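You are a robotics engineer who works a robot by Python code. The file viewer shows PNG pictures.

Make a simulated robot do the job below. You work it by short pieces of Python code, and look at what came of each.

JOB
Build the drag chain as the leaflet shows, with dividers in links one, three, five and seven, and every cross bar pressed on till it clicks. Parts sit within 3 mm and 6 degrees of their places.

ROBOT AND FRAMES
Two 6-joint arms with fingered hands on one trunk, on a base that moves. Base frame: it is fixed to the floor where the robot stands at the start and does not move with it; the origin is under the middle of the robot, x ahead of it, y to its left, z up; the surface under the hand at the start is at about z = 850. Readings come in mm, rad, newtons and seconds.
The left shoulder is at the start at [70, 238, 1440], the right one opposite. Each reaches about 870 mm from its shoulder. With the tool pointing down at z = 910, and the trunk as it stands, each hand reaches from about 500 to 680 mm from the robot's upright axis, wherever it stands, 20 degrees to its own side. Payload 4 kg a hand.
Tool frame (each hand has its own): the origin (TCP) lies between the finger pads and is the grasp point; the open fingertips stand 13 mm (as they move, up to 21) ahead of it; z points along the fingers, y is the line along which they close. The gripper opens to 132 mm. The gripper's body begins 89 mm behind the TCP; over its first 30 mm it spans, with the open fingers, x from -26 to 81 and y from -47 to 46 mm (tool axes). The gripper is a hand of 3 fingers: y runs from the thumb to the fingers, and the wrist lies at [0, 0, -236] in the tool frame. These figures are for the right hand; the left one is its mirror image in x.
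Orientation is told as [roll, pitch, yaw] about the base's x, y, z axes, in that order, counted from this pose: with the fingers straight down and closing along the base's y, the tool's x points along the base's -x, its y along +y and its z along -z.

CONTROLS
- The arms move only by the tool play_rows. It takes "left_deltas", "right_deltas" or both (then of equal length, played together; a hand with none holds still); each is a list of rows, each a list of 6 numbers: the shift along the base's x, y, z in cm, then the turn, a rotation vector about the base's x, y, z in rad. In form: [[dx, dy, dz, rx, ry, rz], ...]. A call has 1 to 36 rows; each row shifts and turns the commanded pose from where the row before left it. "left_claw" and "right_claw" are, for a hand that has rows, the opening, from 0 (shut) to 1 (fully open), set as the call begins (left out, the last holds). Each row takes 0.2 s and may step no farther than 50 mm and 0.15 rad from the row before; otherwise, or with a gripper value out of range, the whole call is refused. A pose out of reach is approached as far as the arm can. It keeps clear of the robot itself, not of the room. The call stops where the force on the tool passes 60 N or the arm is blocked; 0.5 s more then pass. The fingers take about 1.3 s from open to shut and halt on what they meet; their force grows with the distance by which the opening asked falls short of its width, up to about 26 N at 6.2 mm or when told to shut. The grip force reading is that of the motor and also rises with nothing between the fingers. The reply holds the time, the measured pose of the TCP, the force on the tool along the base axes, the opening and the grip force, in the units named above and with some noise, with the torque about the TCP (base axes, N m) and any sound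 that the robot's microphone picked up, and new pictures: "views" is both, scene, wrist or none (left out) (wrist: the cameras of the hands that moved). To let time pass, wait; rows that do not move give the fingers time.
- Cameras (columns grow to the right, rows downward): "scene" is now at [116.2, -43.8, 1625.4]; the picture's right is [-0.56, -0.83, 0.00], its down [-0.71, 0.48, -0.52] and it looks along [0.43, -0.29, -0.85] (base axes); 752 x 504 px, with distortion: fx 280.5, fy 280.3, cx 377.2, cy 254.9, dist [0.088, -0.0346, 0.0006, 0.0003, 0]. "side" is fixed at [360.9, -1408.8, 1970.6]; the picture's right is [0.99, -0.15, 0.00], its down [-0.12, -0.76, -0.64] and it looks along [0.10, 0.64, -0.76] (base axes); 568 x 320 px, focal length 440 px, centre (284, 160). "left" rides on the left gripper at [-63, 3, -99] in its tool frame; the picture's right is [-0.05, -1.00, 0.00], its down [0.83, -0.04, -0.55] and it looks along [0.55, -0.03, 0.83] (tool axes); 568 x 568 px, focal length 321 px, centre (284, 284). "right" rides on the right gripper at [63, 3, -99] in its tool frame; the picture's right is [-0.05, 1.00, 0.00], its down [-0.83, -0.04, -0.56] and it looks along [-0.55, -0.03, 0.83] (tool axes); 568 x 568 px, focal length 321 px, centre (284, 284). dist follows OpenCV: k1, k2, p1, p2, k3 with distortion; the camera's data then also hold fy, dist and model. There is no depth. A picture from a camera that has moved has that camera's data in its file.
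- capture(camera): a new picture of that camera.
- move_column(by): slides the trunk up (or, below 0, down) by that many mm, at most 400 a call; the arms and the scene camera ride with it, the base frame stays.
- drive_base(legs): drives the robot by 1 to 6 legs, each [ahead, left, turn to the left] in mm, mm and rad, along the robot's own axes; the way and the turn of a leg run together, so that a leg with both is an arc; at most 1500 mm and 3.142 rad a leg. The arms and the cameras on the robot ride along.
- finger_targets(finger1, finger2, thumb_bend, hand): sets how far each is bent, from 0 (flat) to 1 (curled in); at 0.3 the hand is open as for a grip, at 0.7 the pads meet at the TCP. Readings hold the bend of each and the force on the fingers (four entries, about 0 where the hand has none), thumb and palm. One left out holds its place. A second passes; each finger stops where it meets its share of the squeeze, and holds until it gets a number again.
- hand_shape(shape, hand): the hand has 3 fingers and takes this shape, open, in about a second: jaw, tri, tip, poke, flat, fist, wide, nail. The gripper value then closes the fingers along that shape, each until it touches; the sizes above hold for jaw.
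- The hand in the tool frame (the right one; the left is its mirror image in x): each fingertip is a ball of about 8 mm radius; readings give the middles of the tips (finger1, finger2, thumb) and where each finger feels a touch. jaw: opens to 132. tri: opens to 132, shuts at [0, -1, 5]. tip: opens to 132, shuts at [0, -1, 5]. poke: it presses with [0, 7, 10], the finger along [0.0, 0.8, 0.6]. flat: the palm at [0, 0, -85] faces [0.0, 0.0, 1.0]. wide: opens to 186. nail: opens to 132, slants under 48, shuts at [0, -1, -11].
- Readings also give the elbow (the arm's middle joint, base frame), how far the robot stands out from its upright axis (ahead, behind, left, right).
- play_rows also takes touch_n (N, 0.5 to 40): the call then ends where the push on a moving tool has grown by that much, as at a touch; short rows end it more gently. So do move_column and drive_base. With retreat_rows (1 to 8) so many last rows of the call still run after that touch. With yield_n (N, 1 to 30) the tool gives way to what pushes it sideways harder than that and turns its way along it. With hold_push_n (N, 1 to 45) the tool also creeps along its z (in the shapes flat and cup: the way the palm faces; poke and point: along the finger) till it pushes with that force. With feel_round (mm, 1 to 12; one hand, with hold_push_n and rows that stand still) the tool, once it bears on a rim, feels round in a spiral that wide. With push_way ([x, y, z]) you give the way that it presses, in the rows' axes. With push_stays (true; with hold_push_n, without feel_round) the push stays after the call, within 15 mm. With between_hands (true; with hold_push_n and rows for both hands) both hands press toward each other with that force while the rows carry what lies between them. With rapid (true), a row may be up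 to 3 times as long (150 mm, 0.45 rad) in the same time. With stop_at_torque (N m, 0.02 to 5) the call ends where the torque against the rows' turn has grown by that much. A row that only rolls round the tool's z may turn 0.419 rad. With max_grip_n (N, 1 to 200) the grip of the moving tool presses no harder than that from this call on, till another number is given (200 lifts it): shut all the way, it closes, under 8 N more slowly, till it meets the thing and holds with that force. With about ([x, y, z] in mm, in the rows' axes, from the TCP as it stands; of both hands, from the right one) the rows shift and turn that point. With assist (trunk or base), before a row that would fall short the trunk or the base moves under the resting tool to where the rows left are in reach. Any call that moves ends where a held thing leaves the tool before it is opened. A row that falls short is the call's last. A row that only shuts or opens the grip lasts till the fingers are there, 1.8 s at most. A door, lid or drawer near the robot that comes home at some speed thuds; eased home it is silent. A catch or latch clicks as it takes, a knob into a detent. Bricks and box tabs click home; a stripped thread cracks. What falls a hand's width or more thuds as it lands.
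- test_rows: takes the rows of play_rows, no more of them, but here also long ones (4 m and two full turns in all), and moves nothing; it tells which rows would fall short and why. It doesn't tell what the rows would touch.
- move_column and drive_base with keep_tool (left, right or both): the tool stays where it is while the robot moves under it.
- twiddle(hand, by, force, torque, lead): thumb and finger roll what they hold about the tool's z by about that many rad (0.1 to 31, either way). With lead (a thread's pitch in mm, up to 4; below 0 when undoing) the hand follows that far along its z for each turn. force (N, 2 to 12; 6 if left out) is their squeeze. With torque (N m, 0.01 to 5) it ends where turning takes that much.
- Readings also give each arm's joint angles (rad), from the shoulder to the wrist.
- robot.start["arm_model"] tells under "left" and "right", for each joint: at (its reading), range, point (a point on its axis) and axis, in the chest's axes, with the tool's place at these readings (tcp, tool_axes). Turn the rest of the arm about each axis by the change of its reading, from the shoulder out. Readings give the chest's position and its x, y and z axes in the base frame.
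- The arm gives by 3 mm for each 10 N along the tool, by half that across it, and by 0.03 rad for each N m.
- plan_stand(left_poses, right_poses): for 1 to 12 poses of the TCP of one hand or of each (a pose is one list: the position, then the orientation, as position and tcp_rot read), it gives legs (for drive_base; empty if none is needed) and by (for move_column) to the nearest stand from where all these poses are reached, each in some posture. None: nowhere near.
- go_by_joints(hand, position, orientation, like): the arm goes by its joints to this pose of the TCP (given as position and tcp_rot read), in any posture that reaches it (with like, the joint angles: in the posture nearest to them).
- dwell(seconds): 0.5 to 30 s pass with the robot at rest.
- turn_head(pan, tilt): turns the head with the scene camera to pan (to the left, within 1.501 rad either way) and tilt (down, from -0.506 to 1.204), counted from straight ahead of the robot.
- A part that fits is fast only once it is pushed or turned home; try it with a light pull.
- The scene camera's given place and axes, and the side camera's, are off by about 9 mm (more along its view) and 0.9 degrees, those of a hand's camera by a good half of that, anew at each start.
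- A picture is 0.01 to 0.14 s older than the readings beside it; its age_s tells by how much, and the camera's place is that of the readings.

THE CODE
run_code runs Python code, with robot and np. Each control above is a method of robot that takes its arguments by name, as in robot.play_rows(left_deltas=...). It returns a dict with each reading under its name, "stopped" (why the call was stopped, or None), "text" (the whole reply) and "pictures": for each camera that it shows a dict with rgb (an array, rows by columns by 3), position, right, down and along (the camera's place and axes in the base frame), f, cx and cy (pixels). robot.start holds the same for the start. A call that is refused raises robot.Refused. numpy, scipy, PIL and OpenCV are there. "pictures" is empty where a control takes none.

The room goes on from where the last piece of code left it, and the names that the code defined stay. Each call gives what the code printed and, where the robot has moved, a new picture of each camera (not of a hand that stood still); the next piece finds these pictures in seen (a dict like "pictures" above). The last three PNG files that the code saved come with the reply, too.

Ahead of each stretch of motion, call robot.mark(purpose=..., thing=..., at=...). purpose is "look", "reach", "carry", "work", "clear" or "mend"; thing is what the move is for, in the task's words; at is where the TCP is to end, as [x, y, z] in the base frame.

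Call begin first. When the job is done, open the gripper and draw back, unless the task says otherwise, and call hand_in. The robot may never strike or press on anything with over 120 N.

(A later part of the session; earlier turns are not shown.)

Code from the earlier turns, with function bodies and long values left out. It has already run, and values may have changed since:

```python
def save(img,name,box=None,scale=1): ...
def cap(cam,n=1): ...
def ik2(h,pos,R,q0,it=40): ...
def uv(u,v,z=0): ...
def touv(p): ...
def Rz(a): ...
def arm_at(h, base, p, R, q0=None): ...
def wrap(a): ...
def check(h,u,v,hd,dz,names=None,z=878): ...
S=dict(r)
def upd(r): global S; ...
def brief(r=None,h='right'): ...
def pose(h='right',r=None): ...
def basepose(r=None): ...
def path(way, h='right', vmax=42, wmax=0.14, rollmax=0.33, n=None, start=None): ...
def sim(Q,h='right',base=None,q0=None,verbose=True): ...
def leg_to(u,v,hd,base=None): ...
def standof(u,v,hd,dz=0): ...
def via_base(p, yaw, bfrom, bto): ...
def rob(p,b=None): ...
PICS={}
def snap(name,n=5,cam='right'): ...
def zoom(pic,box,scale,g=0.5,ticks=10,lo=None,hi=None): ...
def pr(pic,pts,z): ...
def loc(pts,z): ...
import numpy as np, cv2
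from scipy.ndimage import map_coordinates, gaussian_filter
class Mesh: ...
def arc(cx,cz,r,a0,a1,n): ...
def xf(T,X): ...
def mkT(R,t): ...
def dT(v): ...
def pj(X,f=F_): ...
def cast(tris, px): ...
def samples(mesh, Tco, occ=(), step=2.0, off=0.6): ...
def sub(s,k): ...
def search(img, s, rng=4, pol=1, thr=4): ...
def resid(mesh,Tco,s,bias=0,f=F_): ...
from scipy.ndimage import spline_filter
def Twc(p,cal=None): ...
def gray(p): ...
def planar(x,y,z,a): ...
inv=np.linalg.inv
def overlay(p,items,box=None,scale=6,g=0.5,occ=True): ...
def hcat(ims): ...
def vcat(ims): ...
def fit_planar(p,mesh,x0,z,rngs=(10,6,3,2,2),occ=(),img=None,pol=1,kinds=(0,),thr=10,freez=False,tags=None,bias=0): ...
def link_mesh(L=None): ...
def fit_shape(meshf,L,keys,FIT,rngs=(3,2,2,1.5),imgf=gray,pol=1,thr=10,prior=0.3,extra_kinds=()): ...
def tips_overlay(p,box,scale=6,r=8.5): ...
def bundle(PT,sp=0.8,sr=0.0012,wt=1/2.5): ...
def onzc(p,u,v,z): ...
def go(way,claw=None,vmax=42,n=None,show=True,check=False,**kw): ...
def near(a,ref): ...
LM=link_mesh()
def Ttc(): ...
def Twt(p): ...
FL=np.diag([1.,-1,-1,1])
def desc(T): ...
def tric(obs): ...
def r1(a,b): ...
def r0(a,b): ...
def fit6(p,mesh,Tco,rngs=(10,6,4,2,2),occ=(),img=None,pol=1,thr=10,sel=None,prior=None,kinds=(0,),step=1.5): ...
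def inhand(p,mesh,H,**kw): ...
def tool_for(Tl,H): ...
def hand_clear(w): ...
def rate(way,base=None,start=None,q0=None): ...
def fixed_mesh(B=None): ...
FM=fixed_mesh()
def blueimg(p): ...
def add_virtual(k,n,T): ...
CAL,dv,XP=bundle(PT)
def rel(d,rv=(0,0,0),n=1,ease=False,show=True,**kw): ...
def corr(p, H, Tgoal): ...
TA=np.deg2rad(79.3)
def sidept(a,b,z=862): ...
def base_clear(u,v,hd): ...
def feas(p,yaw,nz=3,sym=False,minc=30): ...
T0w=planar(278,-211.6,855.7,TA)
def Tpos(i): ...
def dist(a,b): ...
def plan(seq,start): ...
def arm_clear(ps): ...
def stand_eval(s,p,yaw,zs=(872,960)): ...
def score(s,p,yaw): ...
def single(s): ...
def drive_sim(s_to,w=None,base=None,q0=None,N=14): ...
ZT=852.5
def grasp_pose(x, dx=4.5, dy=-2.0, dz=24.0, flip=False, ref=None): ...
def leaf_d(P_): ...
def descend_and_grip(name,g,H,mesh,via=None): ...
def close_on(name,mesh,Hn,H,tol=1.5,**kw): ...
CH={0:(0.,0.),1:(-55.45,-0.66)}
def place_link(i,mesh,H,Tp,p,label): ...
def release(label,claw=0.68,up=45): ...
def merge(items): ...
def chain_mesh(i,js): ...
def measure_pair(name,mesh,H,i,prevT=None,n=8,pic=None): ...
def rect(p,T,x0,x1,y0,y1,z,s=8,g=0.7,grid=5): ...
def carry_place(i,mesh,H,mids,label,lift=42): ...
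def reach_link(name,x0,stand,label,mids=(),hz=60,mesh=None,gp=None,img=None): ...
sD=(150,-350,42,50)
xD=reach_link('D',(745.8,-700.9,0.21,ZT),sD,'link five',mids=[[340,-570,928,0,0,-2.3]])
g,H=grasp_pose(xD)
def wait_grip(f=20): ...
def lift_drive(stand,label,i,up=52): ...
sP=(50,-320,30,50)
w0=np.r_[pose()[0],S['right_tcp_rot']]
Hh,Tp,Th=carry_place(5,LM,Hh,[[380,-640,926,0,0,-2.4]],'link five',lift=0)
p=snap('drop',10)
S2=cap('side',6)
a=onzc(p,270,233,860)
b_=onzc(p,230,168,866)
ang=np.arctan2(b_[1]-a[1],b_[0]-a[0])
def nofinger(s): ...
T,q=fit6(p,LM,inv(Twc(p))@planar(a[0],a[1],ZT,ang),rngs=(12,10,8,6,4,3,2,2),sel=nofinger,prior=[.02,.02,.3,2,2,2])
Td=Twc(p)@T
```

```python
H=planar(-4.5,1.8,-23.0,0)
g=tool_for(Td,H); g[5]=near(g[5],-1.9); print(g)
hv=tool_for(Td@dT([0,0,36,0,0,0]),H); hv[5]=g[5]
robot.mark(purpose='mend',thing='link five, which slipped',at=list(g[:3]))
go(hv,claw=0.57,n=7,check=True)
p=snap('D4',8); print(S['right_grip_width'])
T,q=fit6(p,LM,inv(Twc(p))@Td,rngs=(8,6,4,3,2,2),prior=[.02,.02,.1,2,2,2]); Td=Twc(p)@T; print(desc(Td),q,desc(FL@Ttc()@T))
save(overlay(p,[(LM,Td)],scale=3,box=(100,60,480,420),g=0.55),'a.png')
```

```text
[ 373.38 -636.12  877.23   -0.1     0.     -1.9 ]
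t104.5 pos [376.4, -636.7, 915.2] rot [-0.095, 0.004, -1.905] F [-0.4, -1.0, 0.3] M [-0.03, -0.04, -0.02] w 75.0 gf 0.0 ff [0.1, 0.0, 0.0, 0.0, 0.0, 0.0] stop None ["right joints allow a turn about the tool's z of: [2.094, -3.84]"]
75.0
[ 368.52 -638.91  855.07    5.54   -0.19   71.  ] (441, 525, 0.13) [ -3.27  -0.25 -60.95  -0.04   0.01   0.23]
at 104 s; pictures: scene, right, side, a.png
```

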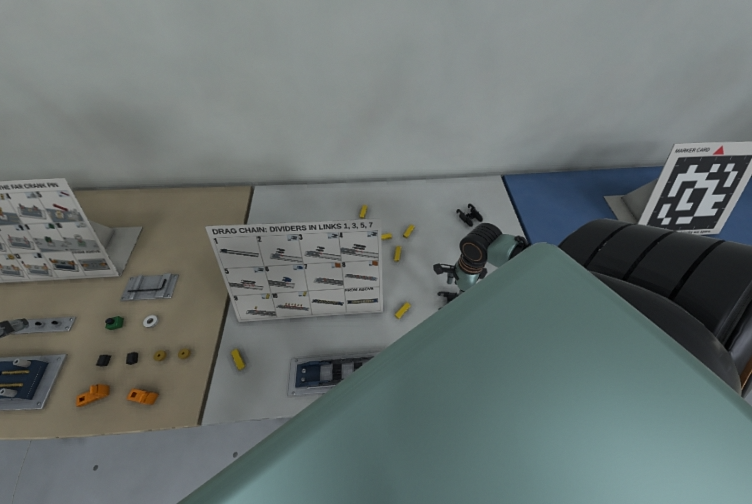

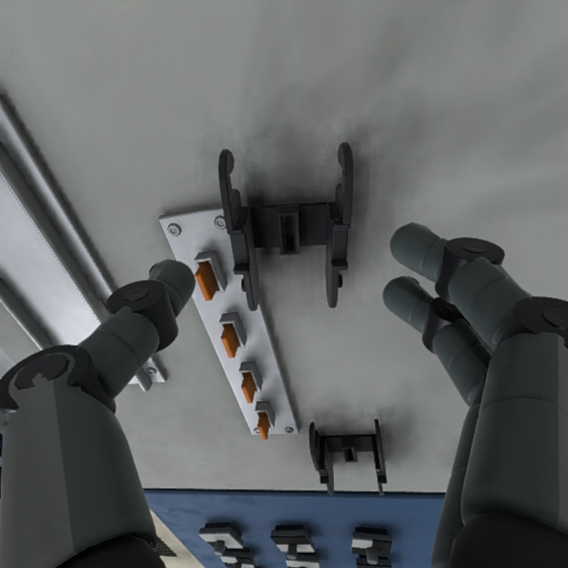

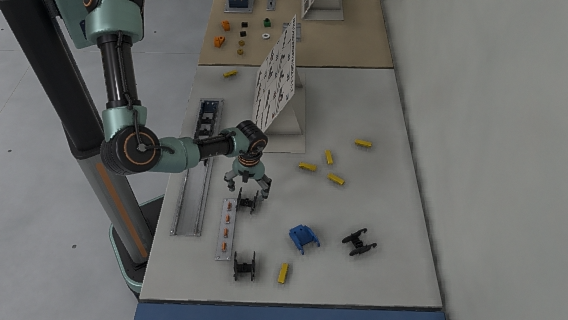

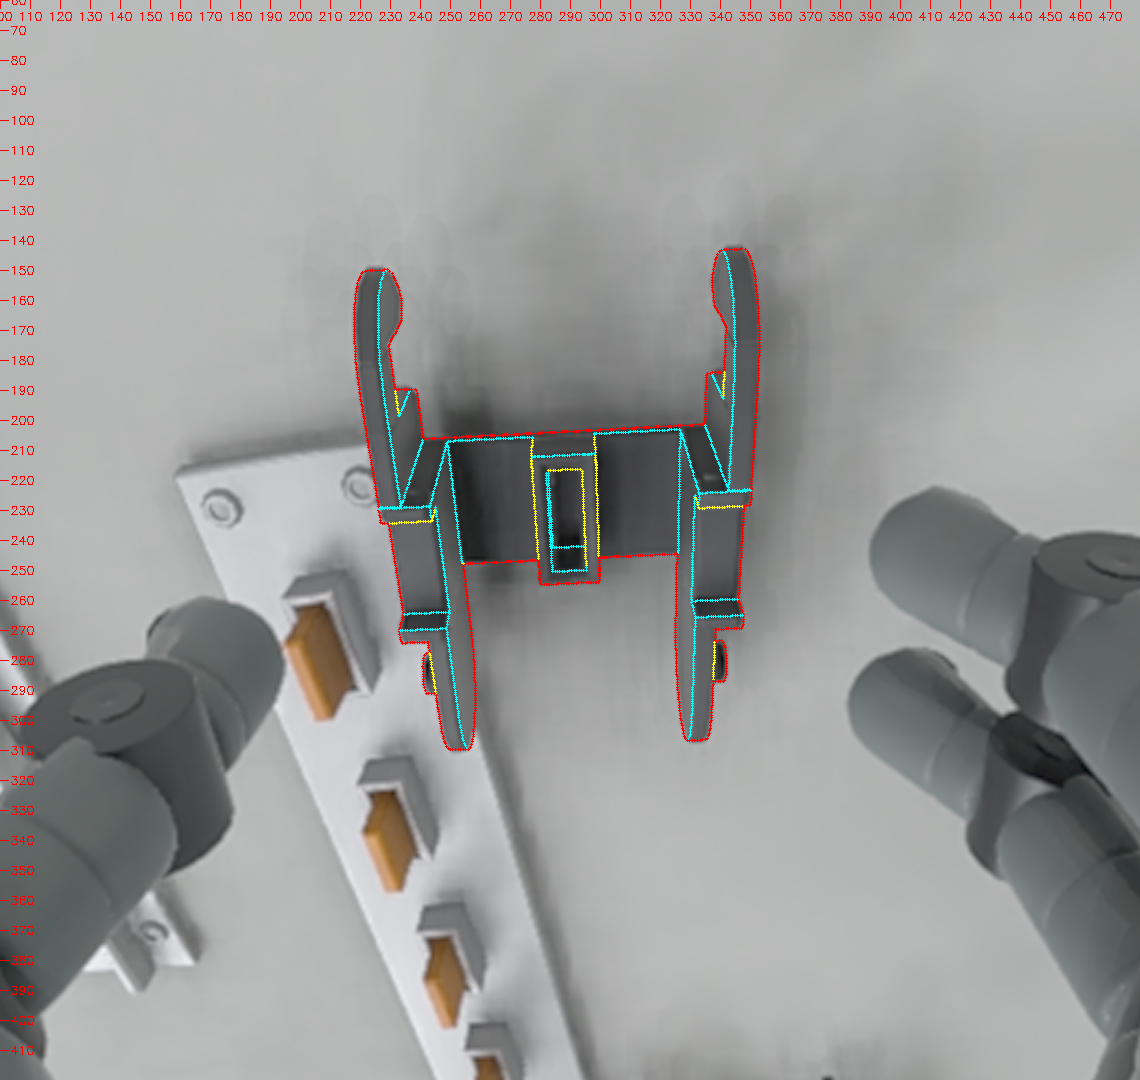

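```python
X1,e=tric([(p,200,275),(PICS['R2'],416.5,196)]); X2,e2=tric([(p,207.5,299),(PICS['R2'],391.5,211.5)]); print(X1,e,X2,e2,xf(inv(Td),np.array([X1,X2])))
thumb=np.array([4.5,1.8*-1+46,18.5]); print('thumb to divider corner',np.linalg.norm(xf(inv(Td),X1[None])[0]-thumb)-8.5)
d,rv=corr(p,H,Td); print(d,rv)
r=rel(d-[0,0,0.3],rv,n=4,touch_n=4)
p=snap('D1',6); Hn,q=inhand(p,LM,H,rngs=(10,6,4,3,2,2)); print('before closing',desc(Hn),q)
assert r['stopped'] is None and np.abs(Hn[:3,3]-H[:3,3]).max()<3
Hh=close_on('D',LM,Hn,H,tol=2.0); wait_grip()
```

```text
[ 317.95 -640.91  876.45] [array([-1. , -0.9]), array([-0.6,  1.1])] [ 314.31 -657.05  876.93] [array([0.3, 0.3]), array([ 0.2, -0.3])] [[-18.28  49.02  16.8 ]
 [-34.72  47.26  17.5 ]]
thumb to divider corner 14.84549318354345
[ -1.14   1.84 -37.97] [-0. -0.  0.]
t107.0 pos [374.4, -636.2, 875.5] rot [-0.1, 0.001, -1.898] F [0.2, 0.1, -1.2] M [0.04, -0.02, -0.04] w 75.0 gf 0.0 ff [0.0, 0.0, 0.1, 0.0, 0.1, 0.0] stop None ["right joints allow a turn about the tool's z of: [2.269, -3.665]"]
before closing [ -4.06   1.69 -21.86  -0.09   0.07  -0.2 ] (571, 643, 0.18)
t108.7 pos [374.6, -636.1, 875.5] rot [-0.1, 0.003, -1.898] F [0.5, -0.3, -0.2] M [0.01, 0.03, 0.01] w 50.0 gf 26.2 ff [12.4, 12.3, 0.1, 0.0, 24.8, 0.0] stop None ["right joints allow a turn about the tool's z of: [2.269, -3.665]"]
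held [ -4.18  -1.73 -23.4   -3.77   0.17  -0.56] (455, 625, 0.16)
at 109 s; pictures: scene, right, side
```

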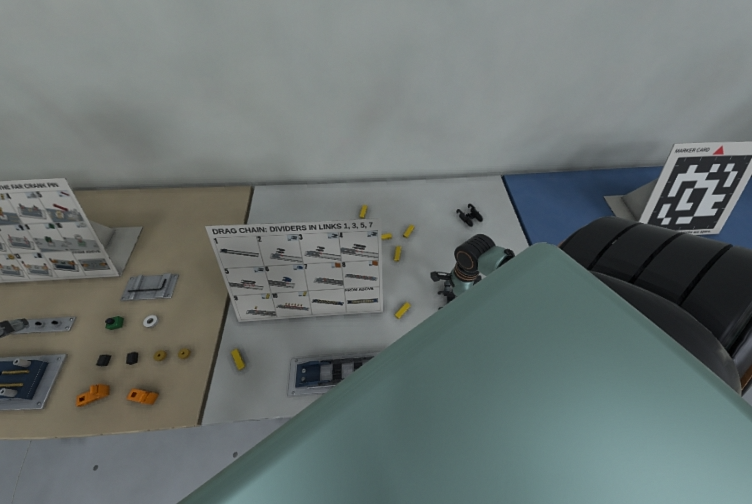

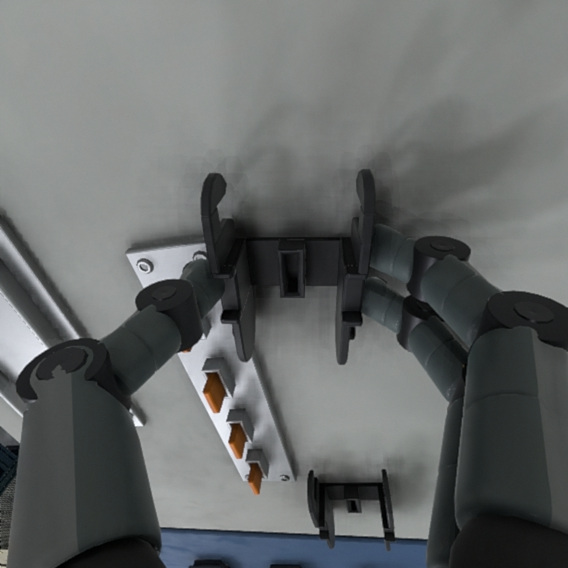

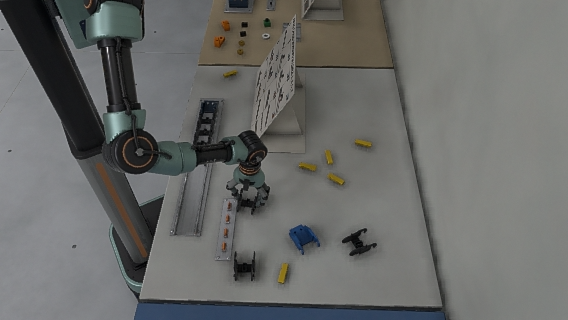

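```python
robot.mark(purpose='carry',thing='link five',at=list(Tpos(5)+[0,0,24]))
w0=np.r_[pose()[0],S['right_tcp_rot']]
g=tool_for(T0w@dT([-56*5,0,0,0,0,0]),Hh)
go([w0[0]+1,w0[1]+3,916,g[3],g[4],-1.88],check=True,vmax=25)
p=snap('D5',6); Hh,q=inhand(p,LM,Hh,rngs=(6,4,3,2,2)); print(desc(Hh),q); assert q[2]<0.3
_go=go
def go(way,vmax=32,**kw):
    r=_go(way,vmax=vmax,**kw)
    if r['stopped'] and not kw.get('touch_n'): raise RuntimeError(r['stopped'])
    return r
Hh,Tp,Th=carry_place(5,LM,Hh,[],'link five',lift=0)
```

```text
t109.6 pos [375.6, -633.3, 916.6] rot [-0.065, 0.001, -1.883] F [-0.5, 0.0, 0.0] M [0.01, 0.0, 0.01] w 49.9 gf 26.3 ff [12.5, 12.4, 0.0, 0.1, 25.1, 0.0] stop None ["right joints allow a turn about the tool's z of: [2.094, -3.84]"]
[ -4.23  -1.76 -23.54  -3.83   0.06  -0.54] (532, 623, 0.13)
{'n': 6, 'err': 0.1, 'q1': -0.76, 'q2': (0.0, 0.81), 'q4': (1.83, 2.16), 'q6': -1.46, 'q7': (0.53, 0.86), 'arm': 192, 'hand': 111}
t111.5 pos [225.2, -482.7, 918.6] rot [-0.061, 0.001, -1.75] F [-0.8, -0.5, 0.2] M [0.03, 0.01, 0.02] w 50.2 gf 25.9 ff [12.4, 12.5, 0.1, 0.0, 24.8, 0.0] stop None ["right joints allow a turn about the tool's z of: [2.443, -3.491]"]
T5h in hand [ -4.15  -1.63 -23.62  -3.7   -0.11  -0.5 ] (537, 623, 0.13) prev [ 236.41 -434.01  858.34] 78.76 (348, 426, 0.46) held in prev [-53.93  -1.11  37.27  -0.09  -0.25   0.24]
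Traceback (most recent call last):
  File "code57", line 12, in <module>
    Hh,Tp,Th=carry_place(5,LM,Hh,[],'link five',lift=0)
             ~~~~~~~~~~~^^^^^^^^^^^^^^^^^^^^^^^^^^^^^^^
  File "code50", line 9, in carry_place
    p,H,Tp,Th=measure_pair('T%dh'%i,mesh,H,i)
              ~~~~~~~~~~~~^^^^^^^^^^^^^^^^^^^
  File "code46", line 16, in measure_pair
    assert q[2]<0.4 and q1[2]<0.4
           ^^^^^^^^^^^^^^^^^^^^^^
AssertionError
at 112 s; pictures: scene, right, side
```

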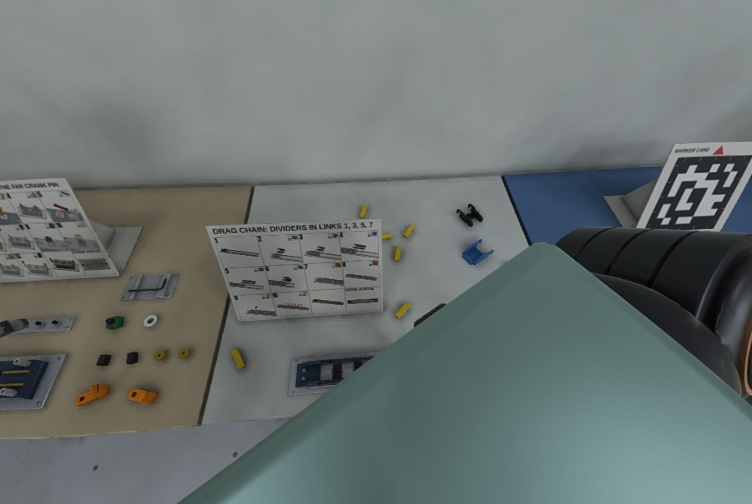

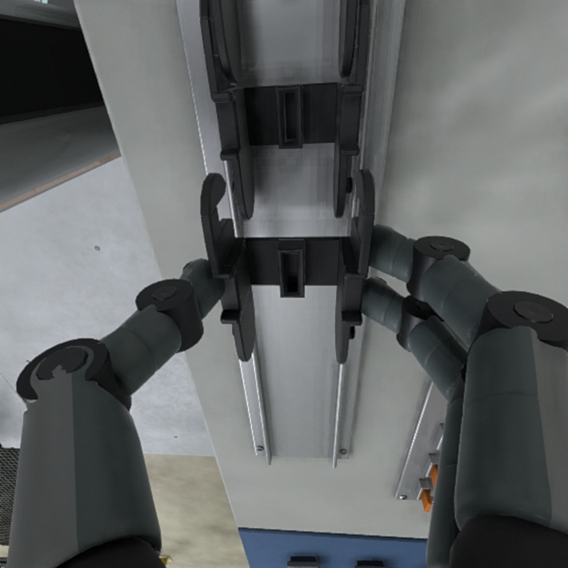

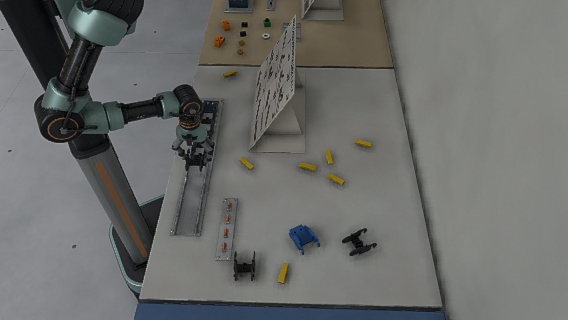

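```python
p=PICS['T5h']; Tp=planar(236.4,-434,857,TA)
p,Hh,Tp,Th=None,Hh,Tp,None
p=PICS['T5h']; Hh,q=inhand(p,LM,Hh,rngs=(3,2,2)); Th=Twt(p)@FL@Hh; Tcw=inv(Twc(p))
T,q=fit6(p,LM,Tcw@Tp,rngs=(6,5,4,3,2,2),occ=[(LM,Tcw@Th),(LM,Tcw@Tp@dT([56,0,0,0,0,0]))]); T4=Twc(p)@T; print(desc(T4),q,desc(inv(T4)@Th))
save(overlay(p,[(LM,T4),(LM,Th),(LM,T4@dT([56,0,0,0,0,0]))],scale=4,box=(170,0,420,300),g=0.6),'a.png')
```

```text
[ 236.18 -433.96  858.01    0.94   -1.91   78.92] (457, 552, 0.26) [-52.65  -0.54  39.39  -1.02   1.67   0.04]
at 112 s; pictures: a.png
```

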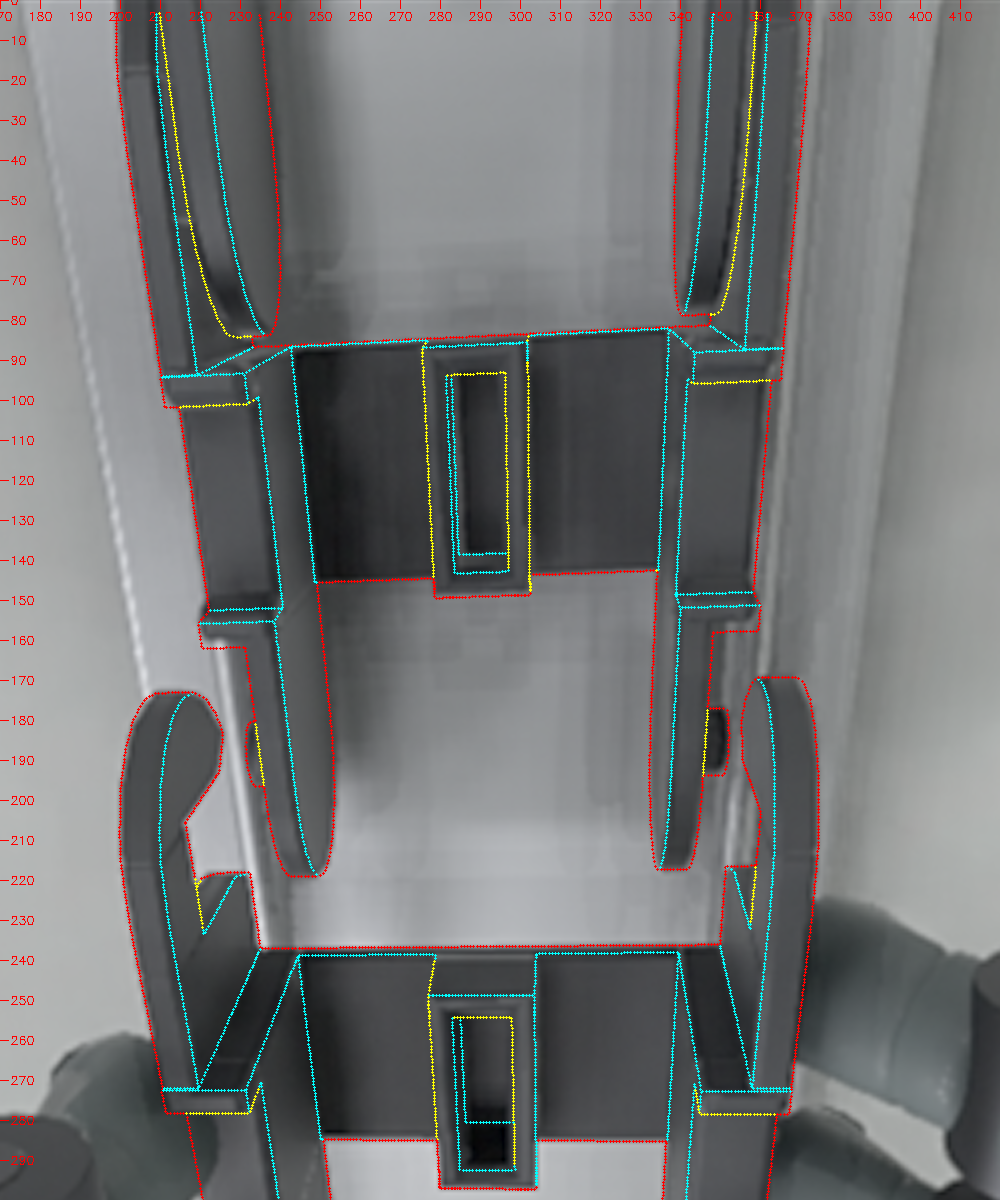

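```python
p=snap('T5h2',8); print(Twt(p)[:3,3],Twt(PICS['T5h'])[:3,3],p['age_s'])
Hh,q=inhand(p,LM,Hh,rngs=(3,2,2)); Th=Twt(p)@FL@Hh; Tcw=inv(Twc(p))
T,q=fit6(p,LM,Tcw@Tp,rngs=(6,5,4,3,2,2),occ=[(LM,Tcw@Th),(LM,Tcw@Tp@dT([56,0,0,0,0,0]))]); T4=Twc(p)@T; print(desc(T4),q,desc(inv(T4)@Th))
for k in ['T4h','T4i','T2h']:
    pp=PICS[k]; j=int(k[1])-1; Tq=T0w@dT([CH[j][0],0,0,0,0,0]); Tc=inv(Twc(pp)); Hq,_=inhand(pp,LM,planar(-4.4,2,-24,0),rngs=(6,4,3,2,2))
    T,q=fit6(pp,LM,Tc@Tq,rngs=(8,6,5,4,3,2,2),occ=[(LM,inv(Ttc())@FL@Hq),(LM,Tc@Tq@dT([56,0,0,0,0,0]))]); print(k,desc(Twc(pp)@T),q)
save(hcat([zoom(PICS['T5h'],(190,0,390,250),3.5,0.6),zoom(p,(190,0,390,250),3.5,0.6)]),'a.png')
```

```text
[ 227.59 -483.09  919.3 ] [ 227.59 -483.09  919.3 ] 0.078
[ 236.18 -433.96  858.01    0.93   -1.9    78.92] (458, 551, 0.27) [-52.66  -0.54  39.38  -1.02   1.66   0.04]
T4h [ 245.99 -375.88  857.05    0.53   -0.42   79.28] (484, 551, 0.16)
T4i [ 245.65 -377.36  855.99    0.43    0.14   79.26] (507, 565, 0.16)
T2h [ 266.84 -267.06  857.26    0.04    0.06   79.27] (497, 545, 0.18)
at 112 s; pictures: a.png
```

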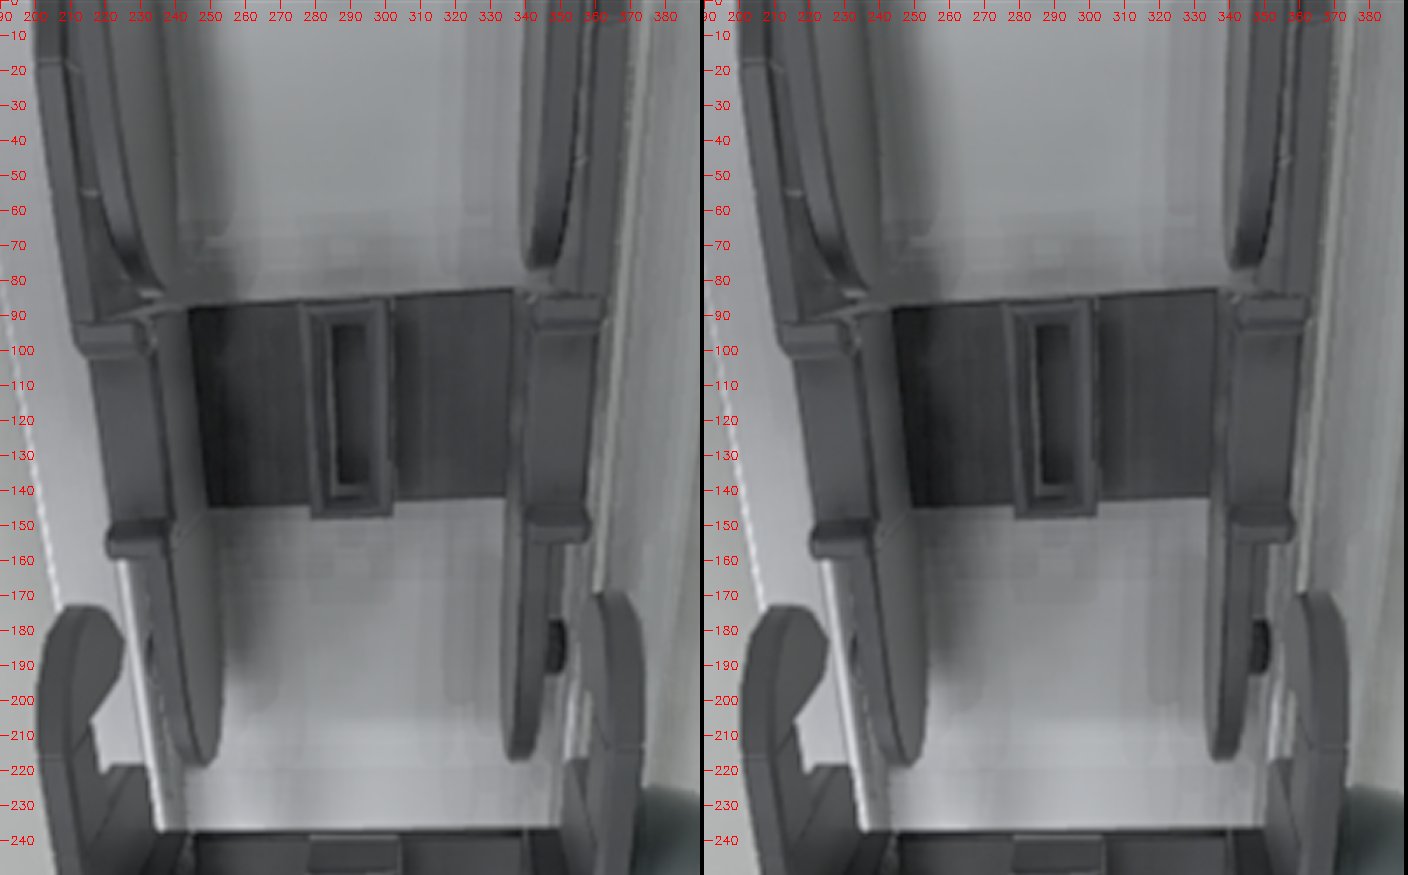

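```python
def darkimg(p):
    if 'dk' not in p:
        a=p['f32'].astype(float).mean(2); lk=np.median(a[245:280,250:275]); hi=np.percentile(a,75)
        lo=np.percentile(a[100:300,200:370],25)
        p['dk']=spline_filter(gaussian_filter(np.clip(a,0.8*lo,lo+0.4*(hi-lo)),0.5)*2,3)
    return p['dk']
def fit_link_in_tray(p,PM,Tp,oc):
    x,q=fit_planar(p,PM,(Tp[0,3],Tp[1,3],TA),Tp[2,3],rngs=(8,6,4),occ=oc,img=darkimg(p))
    x,q=fit_planar(p,PM,x[:3],x[3],rngs=(3,2),occ=oc,img=darkimg(p),freez=True,bias=-0.35)
    return fit_planar(p,PM,x[:3],x[3],rngs=(1.3,1.3),occ=oc,freez=True)
def measure_pair(name,mesh,H,i,prevT=None,n=8,pic=None):
    p=snap(name,n) if pic is None else pic
    c=CH[i-1]; Tp=T0w@dT([c[0],c[1],0.5,0,0,0]) if prevT is None else prevT
    Tcw=inv(Twc(p))
    H,q1=inhand(p,mesh,H,rngs=(4,3,2,2),occ=[(LM,Tcw@Tp)],img=None if mesh is LM else blueimg(p)); Th=Twt(p)@FL@H
    oc=[(mesh,Th),(LM if i>2 else FM,Tp@dT([56,0,0,0,0,0]))]
    x,q=fit_link_in_tray(p,LM,Tp,oc)
    Tp=planar(x[0],x[1],x[3],x[2]); print(name,'in hand',desc(H),q1,'prev',x[[0,1,3]],round(np.rad2deg(x[2]),2),q,'held in prev',desc(inv(Tp)@Th))
    assert q[2]<0.4 and q1[2]<0.4
    return p,H,Tp,Th
for k in ['T4h','T4i','T4j','T2h']: measure_pair(k,LM,inhand(PICS[k],LM,planar(-4.4,2,-24,0),rngs=(6,4,3,2,2))[0],int(k[1]),pic=PICS[k])
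p,Hh,Tp,Th=measure_pair('T5h',LM,Hh,5,pic=PICS['T5h'])
save(overlay(p,[(LM,Tp),(LM,Th),(LM,Tp@dT([56,0,0,0,0,0]))],scale=4,box=(170,0,420,300),g=0.6),'a.png')
```

```text
T4h in hand [ -4.03   1.77 -24.75   0.61  -0.65  -0.58] (535, 625, 0.14) prev [ 246.15 -375.92  857.14] 79.23 (346, 399, 0.22) held in prev [-53.4   -2.35  37.24   1.01  -0.65  -0.16]
T4i in hand [ -4.01   1.75 -24.72   0.57  -0.67  -0.59] (533, 615, 0.13) prev [ 245.77 -377.37  855.92] 79.19 (365, 417, 0.16) held in prev [-56.49  -1.1   32.4   -0.03   0.06   0.25]
T4j in hand [ -3.96   1.69 -24.48   0.74  -0.72  -0.6 ] (410, 507, 0.14) prev [ 245.11 -378.74  856.94] 79.1 (213, 437, 0.15) held in prev [-57.33  -0.52  -0.11   0.27  -0.09   0.31]
T2h in hand [ -4.84   2.43 -23.18   0.89  -0.39   0.45] (542, 620, 0.13) prev [ 266.85 -267.06  857.25] 79.27 (354, 402, 0.18) held in prev [-54.91   1.61  39.45   0.16   0.16   0.2 ]
T5h in hand [ -4.15  -1.63 -23.62  -3.7   -0.11  -0.5 ] (537, 623, 0.13) prev [ 236.17 -434.12  857.17] 79.23 (320, 416, 0.2) held in prev [-53.78  -0.87  38.44  -0.09  -0.25  -0.24]
at 112 s; pictures: a.png
```

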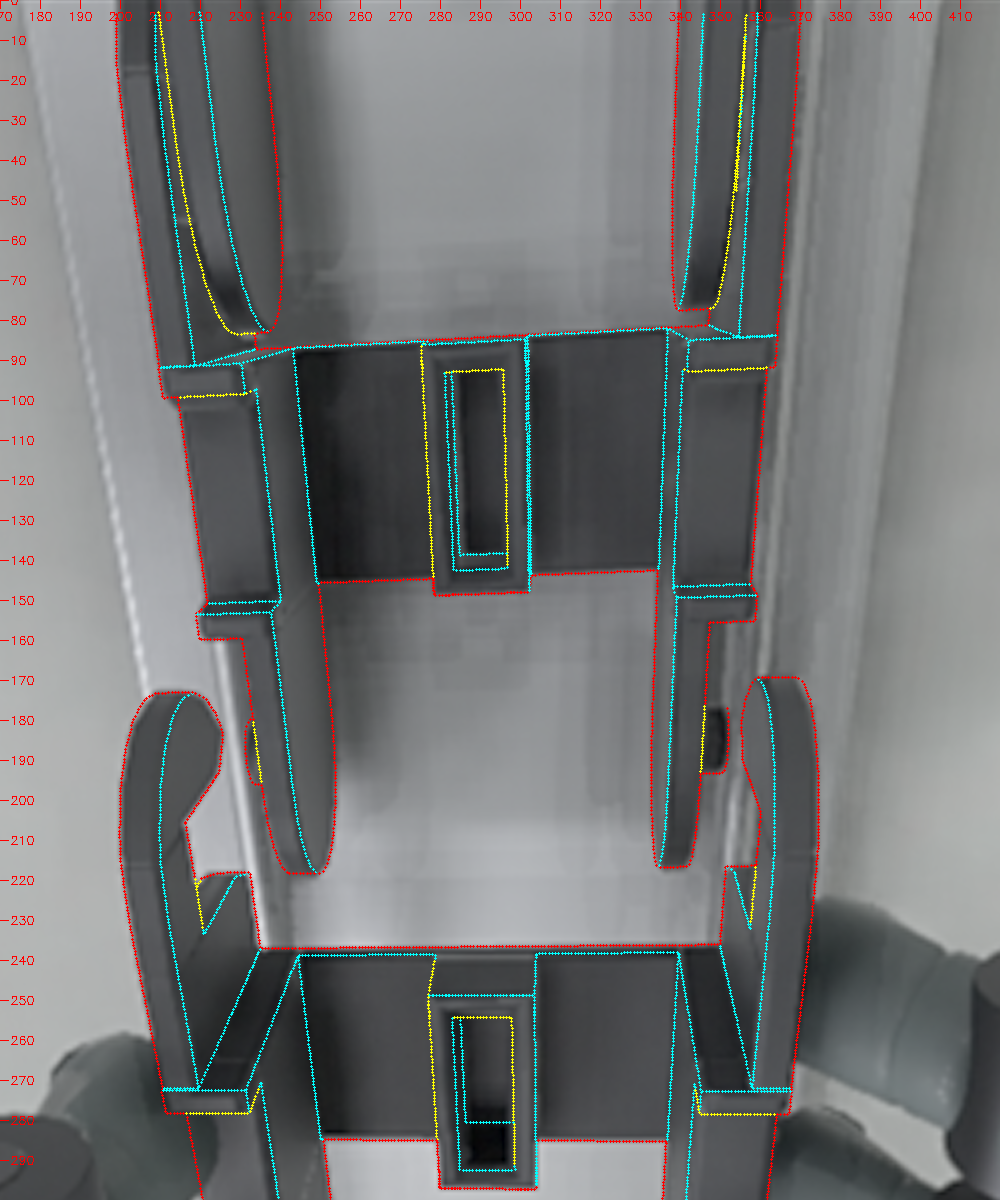

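```python
def fit_score(p,mesh,T,oc,img=None):
    Tcw=inv(Twc(p)); s=samples(mesh,Tcw@T,[(m,Tcw@t) for m,t in oc]); s=sub(s,s['kind']==0); s=search(gray(p) if img is None else img,s,1.5,1,8)
    return float(np.exp(-0.5*(s['d']/0.4)**2).sum())
def fit_link_in_tray(p,PM,Tp,oc):
    c=[]
    x,q=fit_planar(p,PM,(Tp[0,3],Tp[1,3],TA),Tp[2,3],rngs=(8,6,4,3,2,2),occ=oc,freez=True); c.append(fit_planar(p,PM,x[:3],x[3],rngs=(1.5,),occ=oc,freez=True))
    x,q=fit_planar(p,PM,x[:3],Tp[2,3],rngs=(5,4),occ=oc,img=darkimg(p))
    x,q=fit_planar(p,PM,x[:3],x[3],rngs=(3,2),occ=oc,img=darkimg(p),freez=True,bias=-0.35)
    c.append(fit_planar(p,PM,x[:3],x[3],rngs=(1.5,1.3),occ=oc,freez=True))
    sc=[fit_score(p,PM,planar(*x[[0,1,3,2]]),oc) for x,q in c]
    return c[int(np.argmax(sc))]
measure_pair('T4j',LM,inhand(PICS['T4j'],LM,planar(-4.4,2,-24,0),rngs=(6,4,3,2,2))[0],4,pic=PICS['T4j'])
p,Hh,Tp,Th=measure_pair('T5h',LM,Hh,5,pic=PICS['T5h'])
Hh,Tp,Th=place_link(5,LM,Hh,Tp,p,'link five')
```

```text
T4j in hand [ -3.96   1.69 -24.48   0.74  -0.72  -0.6 ] (410, 507, 0.14) prev [ 244.93 -379.76  856.9 ] 79.2 (365, 444, 0.19) held in prev [-56.3   -0.4   -0.08   0.27  -0.09   0.21]
T5h in hand [ -4.15  -1.63 -23.62  -3.7   -0.11  -0.5 ] (537, 623, 0.13) prev [ 236.17 -434.12  857.17] 79.23 (320, 418, 0.2) held in prev [-53.78  -0.88  38.44  -0.09  -0.25  -0.23]
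t112.3 pos [225.0, -484.3, 910.3] rot [-0.062, 0.003, -1.744] F [-0.6, 1.1, 0.0] M [-0.03, -0.02, 0.01] w 50.2 gf 26.3 ff [12.4, 12.4, 0.0, 0.0, 24.8, 0.0] stop None ["right joints allow a turn about the tool's z of: [2.443, -3.491]"]
T5i in hand [ -4.15  -1.61 -23.63  -3.63  -0.02  -0.49] (531, 604, 0.12) prev [ 234.94 -434.21  855.3 ] 79.29 (345, 412, 0.3) held in prev [-55.58   0.37  30.92  -0.    -0.05   0.32]
last correction [ 0.22 -0.97 -1.43] [-0.9   0.19 -5.46]
t115.0 pos [225.6, -484.4, 878.9] rot [-0.062, 0.003, -1.744] F [0.3, -0.3, 1.8] M [0.02, 0.06, 0.01] w 50.2 gf 26.5 ff [12.4, 12.6, 0.1, 0.0, 25.1, 0.0] stop stopped in row 9 (right hand): the force on the tool changed by as much as was asked; the commanded pose now lies on the row's line, as far along as the tool got ["right joints allow a turn about the tool's z of: [2.443, -3.491]", "stopped in row 9 (right hand): the force on the tool changed by as much as was asked; the commanded pose now lies on the row's line, as far along as the tool got"]
T5j in hand [ -4.15  -1.55 -23.46  -3.51   0.04  -0.53] (397, 489, 0.11) prev [ 235.04 -433.6   855.83] 79.27 (344, 411, 0.19) held in prev [-56.01  -0.4   -0.01   0.17   0.02   0.24]
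at 115 s; pictures: scene, right, side, a.png
```

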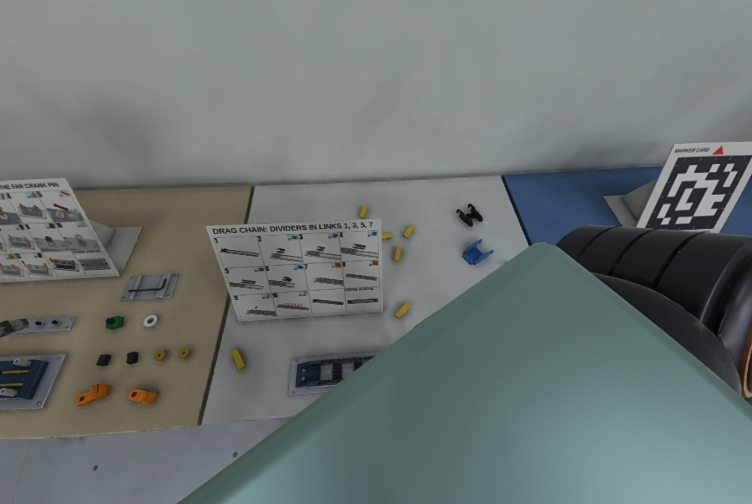

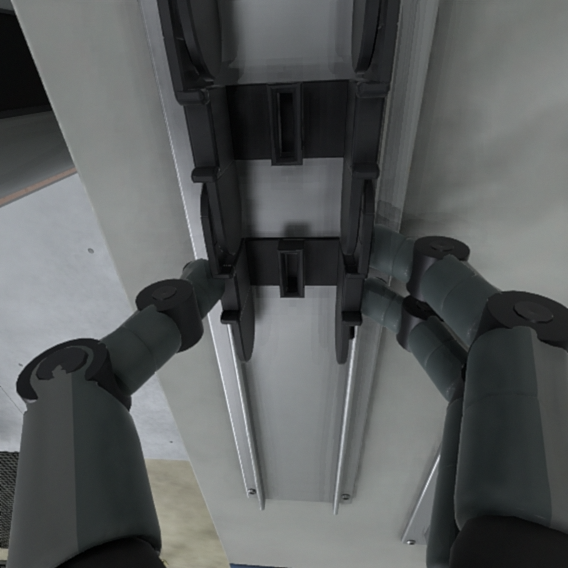

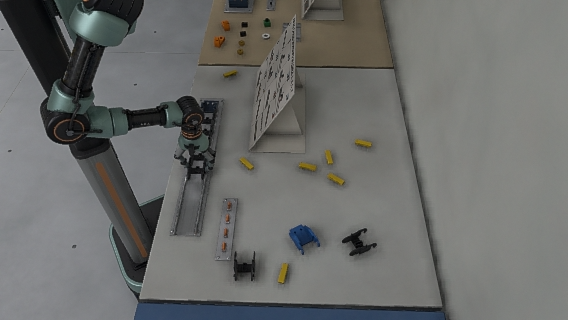

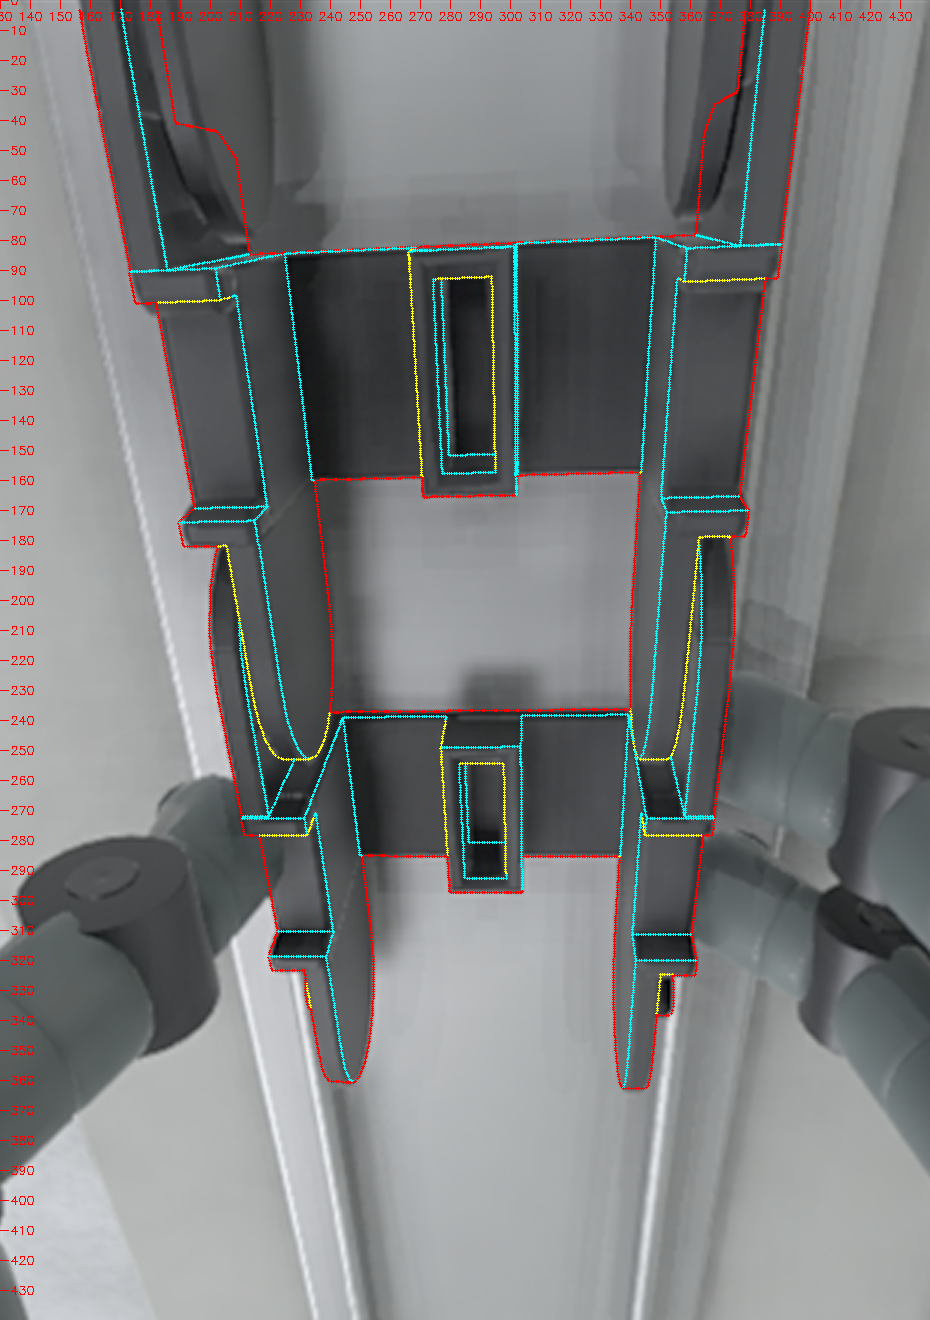

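```python
CH[5]=(CH[4][0]-56.01,0.0)
release('link five',claw=0.6)
p,Hx,Tp,Th=measure_pair('T5l',LM,Hh,5,Tp)
sE=(150,-385,32,50); print(stand_eval(sE,(673,-830),-165,zs=(876,940)),base_clear(*sE[:3]))
xE=reach_link('E',(669,-831.5,0.26,ZT),sE,'link six',mids=[[370,-620,928,0,0,-2.3]])
g,H=grasp_pose(xE,dz=23.3); Hh=descend_and_grip('E',g-[0,0,0.5,0,0,0],H,LM); wait_grip()
```

```text
t116.1 pos [225.8, -484.5, 878.5] rot [-0.062, 0.003, -1.744] F [0.0, -0.6, 0.1] M [0.01, -0.02, 0.0] w 76.9 gf 0.2 ff [0.0, 0.0, 0.1, 0.1, 0.1, 0.1] stop None ["right joints allow a turn about the tool's z of: [2.443, -3.491]"]
T5l in hand [ -4.06  -1.22 -23.08  -3.33  -0.18  -0.47] (457, 488, 0.15) prev [ 234.98 -433.55  855.86] 79.28 (351, 416, 0.2) held in prev [-55.98  -0.3   -0.04   0.28  -0.2    0.27]
[(array([ 0.29,  0.7 ,  0.  ,  0.64,  0.74, -1.14,  1.09]), 0.04180671835818338, 282.4913170931834), (array([ 0.11,  0.83,  0.  ,  1.  ,  0.86, -1.3 ,  1.27]), 0.02302091243108664, 322.4763849623275)] (79.3202292711274, 154.08110763247785)
{'n': 16, 'err': 0.3, 'q1': -0.81, 'q2': (-0.02, 0.92), 'q4': (0.97, 2.19), 'q6': -1.4, 'q7': (0.52, 1.41), 'arm': 196, 'hand': 111} q7 at pick 1.0640580782347637
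{'arm': 269, 'hand': 249, 'column': 79, 'legs': 134, 'wall': 103}
t121.2 pos [571.0, -770.3, 935.6] rot [-0.002, -0.003, -2.917] F [-0.3, -0.3, -1.2] M [0.01, 0.01, -0.03] w 77.8 gf 0.0 ff [0.0, 0.0, 0.1, 0.0, 0.0, 0.1] stop None ["right joints allow a turn about the tool's z of: [1.745, -4.189]"]
t123.0 pos [670.0, -837.1, 933.8] rot [-0.005, -0.002, -2.884] F [1.0, 0.3, 0.3] M [-0.03, 0.01, 0.02] w 77.8 gf 0.0 ff [0.1, 0.1, 0.0, 0.1, 0.1, 0.0] stop None []
[ 670.15 -830.62    0.26  853.59] (299, 345, 0.15)
t124.6 pos [673.6, -829.6, 879.2] rot [-0.001, 0.0, -2.886] F [-0.1, 0.5, 0.8] M [0.05, 0.01, 0.05] w 77.8 gf 0.1 ff [0.0, 0.0, 0.0, 0.1, 0.1, 0.0] stop None ["right joints allow a turn about the tool's z of: [1.745, -4.014]"]
before closing [ -2.41   0.27 -27.66  -0.04  -0.05   0.43] (535, 629, 0.17)
t126.1 pos [673.8, -831.9, 875.2] rot [-0.003, 0.0, -2.876] F [-1.3, -0.2, 0.3] M [0.03, 0.02, 0.01] w 51.8 gf 25.9 ff [3.7, 3.8, 0.0, 0.0, 7.4, 0.1] stop None ["right joints allow a turn about the tool's z of: [1.92, -4.014]"]
t126.6 pos [674.2, -831.9, 875.3] rot [-0.003, 0.0, -2.876] F [-0.3, 1.1, 0.5] M [0.03, 0.02, -0.01] w 50.7 gf 26.4 ff [12.1, 12.3, 0.0, 0.0, 24.4, 0.0] stop None ["right joints allow a turn about the tool's z of: [1.92, -4.014]"]
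held [ -4.78  -0.57 -22.31   0.34  -0.57  -0.41] (420, 636, 0.18)
at 127 s; pictures: scene, right, left, side
```

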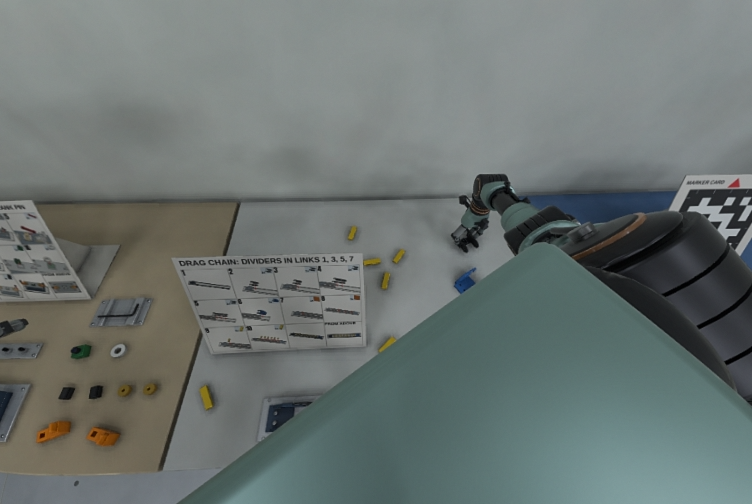

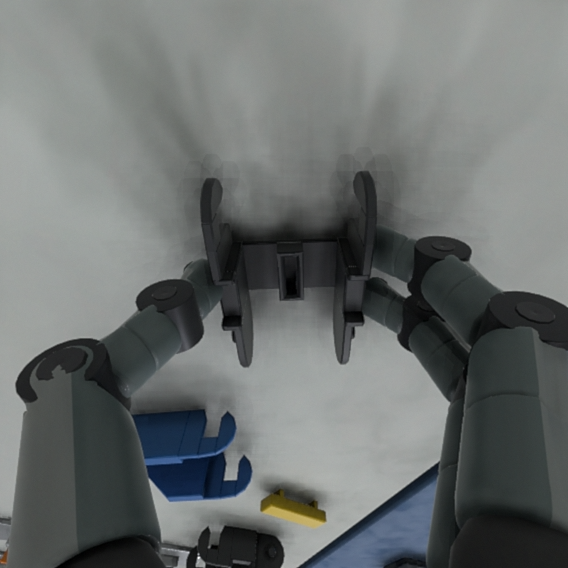

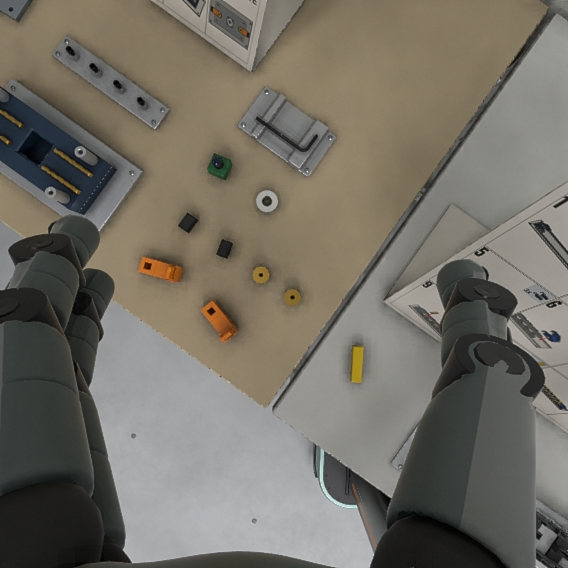

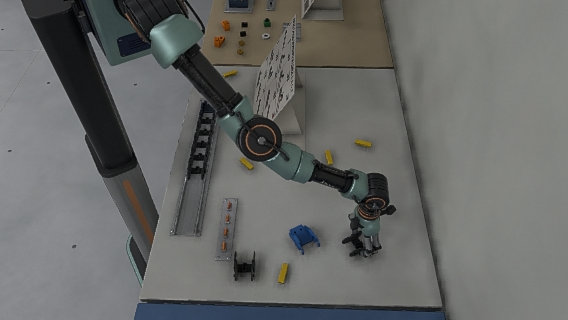

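```python
sP=(75,-345,10,50)
lift_drive(sP,'link six',6,up=50)
p=snap('E3',5); Hh,q=inhand(p,LM,Hh,rngs=(4,3,2,2)); print(desc(Hh),q)
if S['right_tcp_rot'][2]>0: S['right_tcp_rot'][2]-=2*np.pi
Hh,Tp,Th=carry_place(6,LM,Hh,[],'link six',lift=0)
```

```text
{'arm': 313, 'hand': 340, 'column': 81, 'legs': 154, 'wall': 102} [ 406.54 -970.65  925.3     0.      0.     -3.26]
t127.5 pos [674.0, -831.0, 925.6] rot [0.003, -0.002, -2.876] F [-0.9, 0.4, 0.2] M [0.01, 0.0, -0.01] w 50.4 gf 25.8 ff [11.9, 12.1, 0.1, 0.0, 24.0, 0.1] stop None ["right joints allow a turn about the tool's z of: [1.745, -4.189]"]
t129.2 pos [408.7, -970.1, 924.7] rot [0.002, -0.003, 3.028] F [-0.3, -0.3, -0.4] M [0.03, -0.02, 0.0] w 50.4 gf 26.1 ff [11.9, 11.9, 0.1, 0.0, 23.6, 0.0] stop None []
[ -4.67  -0.61 -22.46   0.46  -0.55  -0.42] (550, 635, 0.13)
{'n': 12, 'err': 0.3, 'q1': -0.71, 'q2': (-0.31, 0.81), 'q4': (0.91, 2.11), 'q6': -1.49, 'q7': (0.03, 1.26), 'arm': 272, 'hand': 160}
right hand would fall short: row 14, 15 (row 14: the arm would meet the robot's body; short by 21.0 mm and 0.07 rad; no clear posture reaches the last pose from here; it does with the base 71.0 mm ahead and 71.0 to the left; it does with the tool turned by [0.209, 0.157, 0.0] rad about the base axes; with assist the robot looks for a place from which the rows are in reach)
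right fingertips at the last pose, as now bent (base frame): [[251.0, -529.0, 911.0], [246.0, -553.0, 912.0], [183.0, -529.0, 912.0]] [[  0.17   0.79   0.     0.91   0.82  -1.28   1.22   0.25 470.03]
 [  0.11   0.79   0.     0.99   0.83  -1.28   1.23   0.01 471.39]
 [ -0.     0.81   0.     1.15   0.85  -1.29   1.25   0.05 455.77]
 [ -0.12   0.81   0.     1.32   0.85  -1.29   1.26   0.07 429.45]
 [ -0.22   0.81   0.     1.46   0.83  -1.29   1.25   0.05 404.26]
 [ -0.29   0.79   0.     1.59   0.78  -1.3    1.23   0.04 380.4 ]
 [ -0.35   0.75   0.     1.7    0.72  -1.32   1.2    0.04 358.11]
 [ -0.4    0.69   0.     1.79   0.64  -1.35   1.14   0.04 337.68]
 [ -0.44   0.61   0.     1.88   0.55  -1.39   1.05   0.04 319.42]
 [ -0.48   0.51   0.     1.95   0.44  -1.43   0.95   0.04 303.69]
 [ -0.52   0.38   0.     2.01   0.32  -1.47   0.81   0.03 290.83]
 [ -0.55   0.23   0.     2.05   0.19  -1.49   0.64   0.02 281.18]
 [ -0.59   0.07   0.     2.08   0.05  -1.49   0.46   0.02 275.03]
 [ -0.64  -0.1    0.     2.11  -0.09  -1.46   0.26   0.02 272.56]
 [ -0.68  -0.24   0.     2.11  -0.2   -1.41   0.1    0.01 273.17]
 [ -0.71  -0.31   0.     2.11  -0.24  -1.38   0.03   0.   274.17]]
Traceback (most recent call last):
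  File "code63", line 6, in <module>
    Hh,Tp,Th=carry_place(6,LM,Hh,[],'link six',lift=0)
             ~~~~~~~~~~~^^^^^^^^^^^^^^^^^^^^^^^^^^^^^^
  File "code50", line 8, in carry_place
    go(way,check=True)
    ~~^^^^^^^^^^^^^^^^
  File "code57", line 9, in go
    r=_go(way,vmax=vmax,**kw)
  File "code20", line 9, in go
    print(t,o); raise RuntimeError('path')
                ^^^^^^^^^^^^^^^^^^^^^^^^^^
RuntimeError: path
at 129 s; pictures: scene, right, left, side
```

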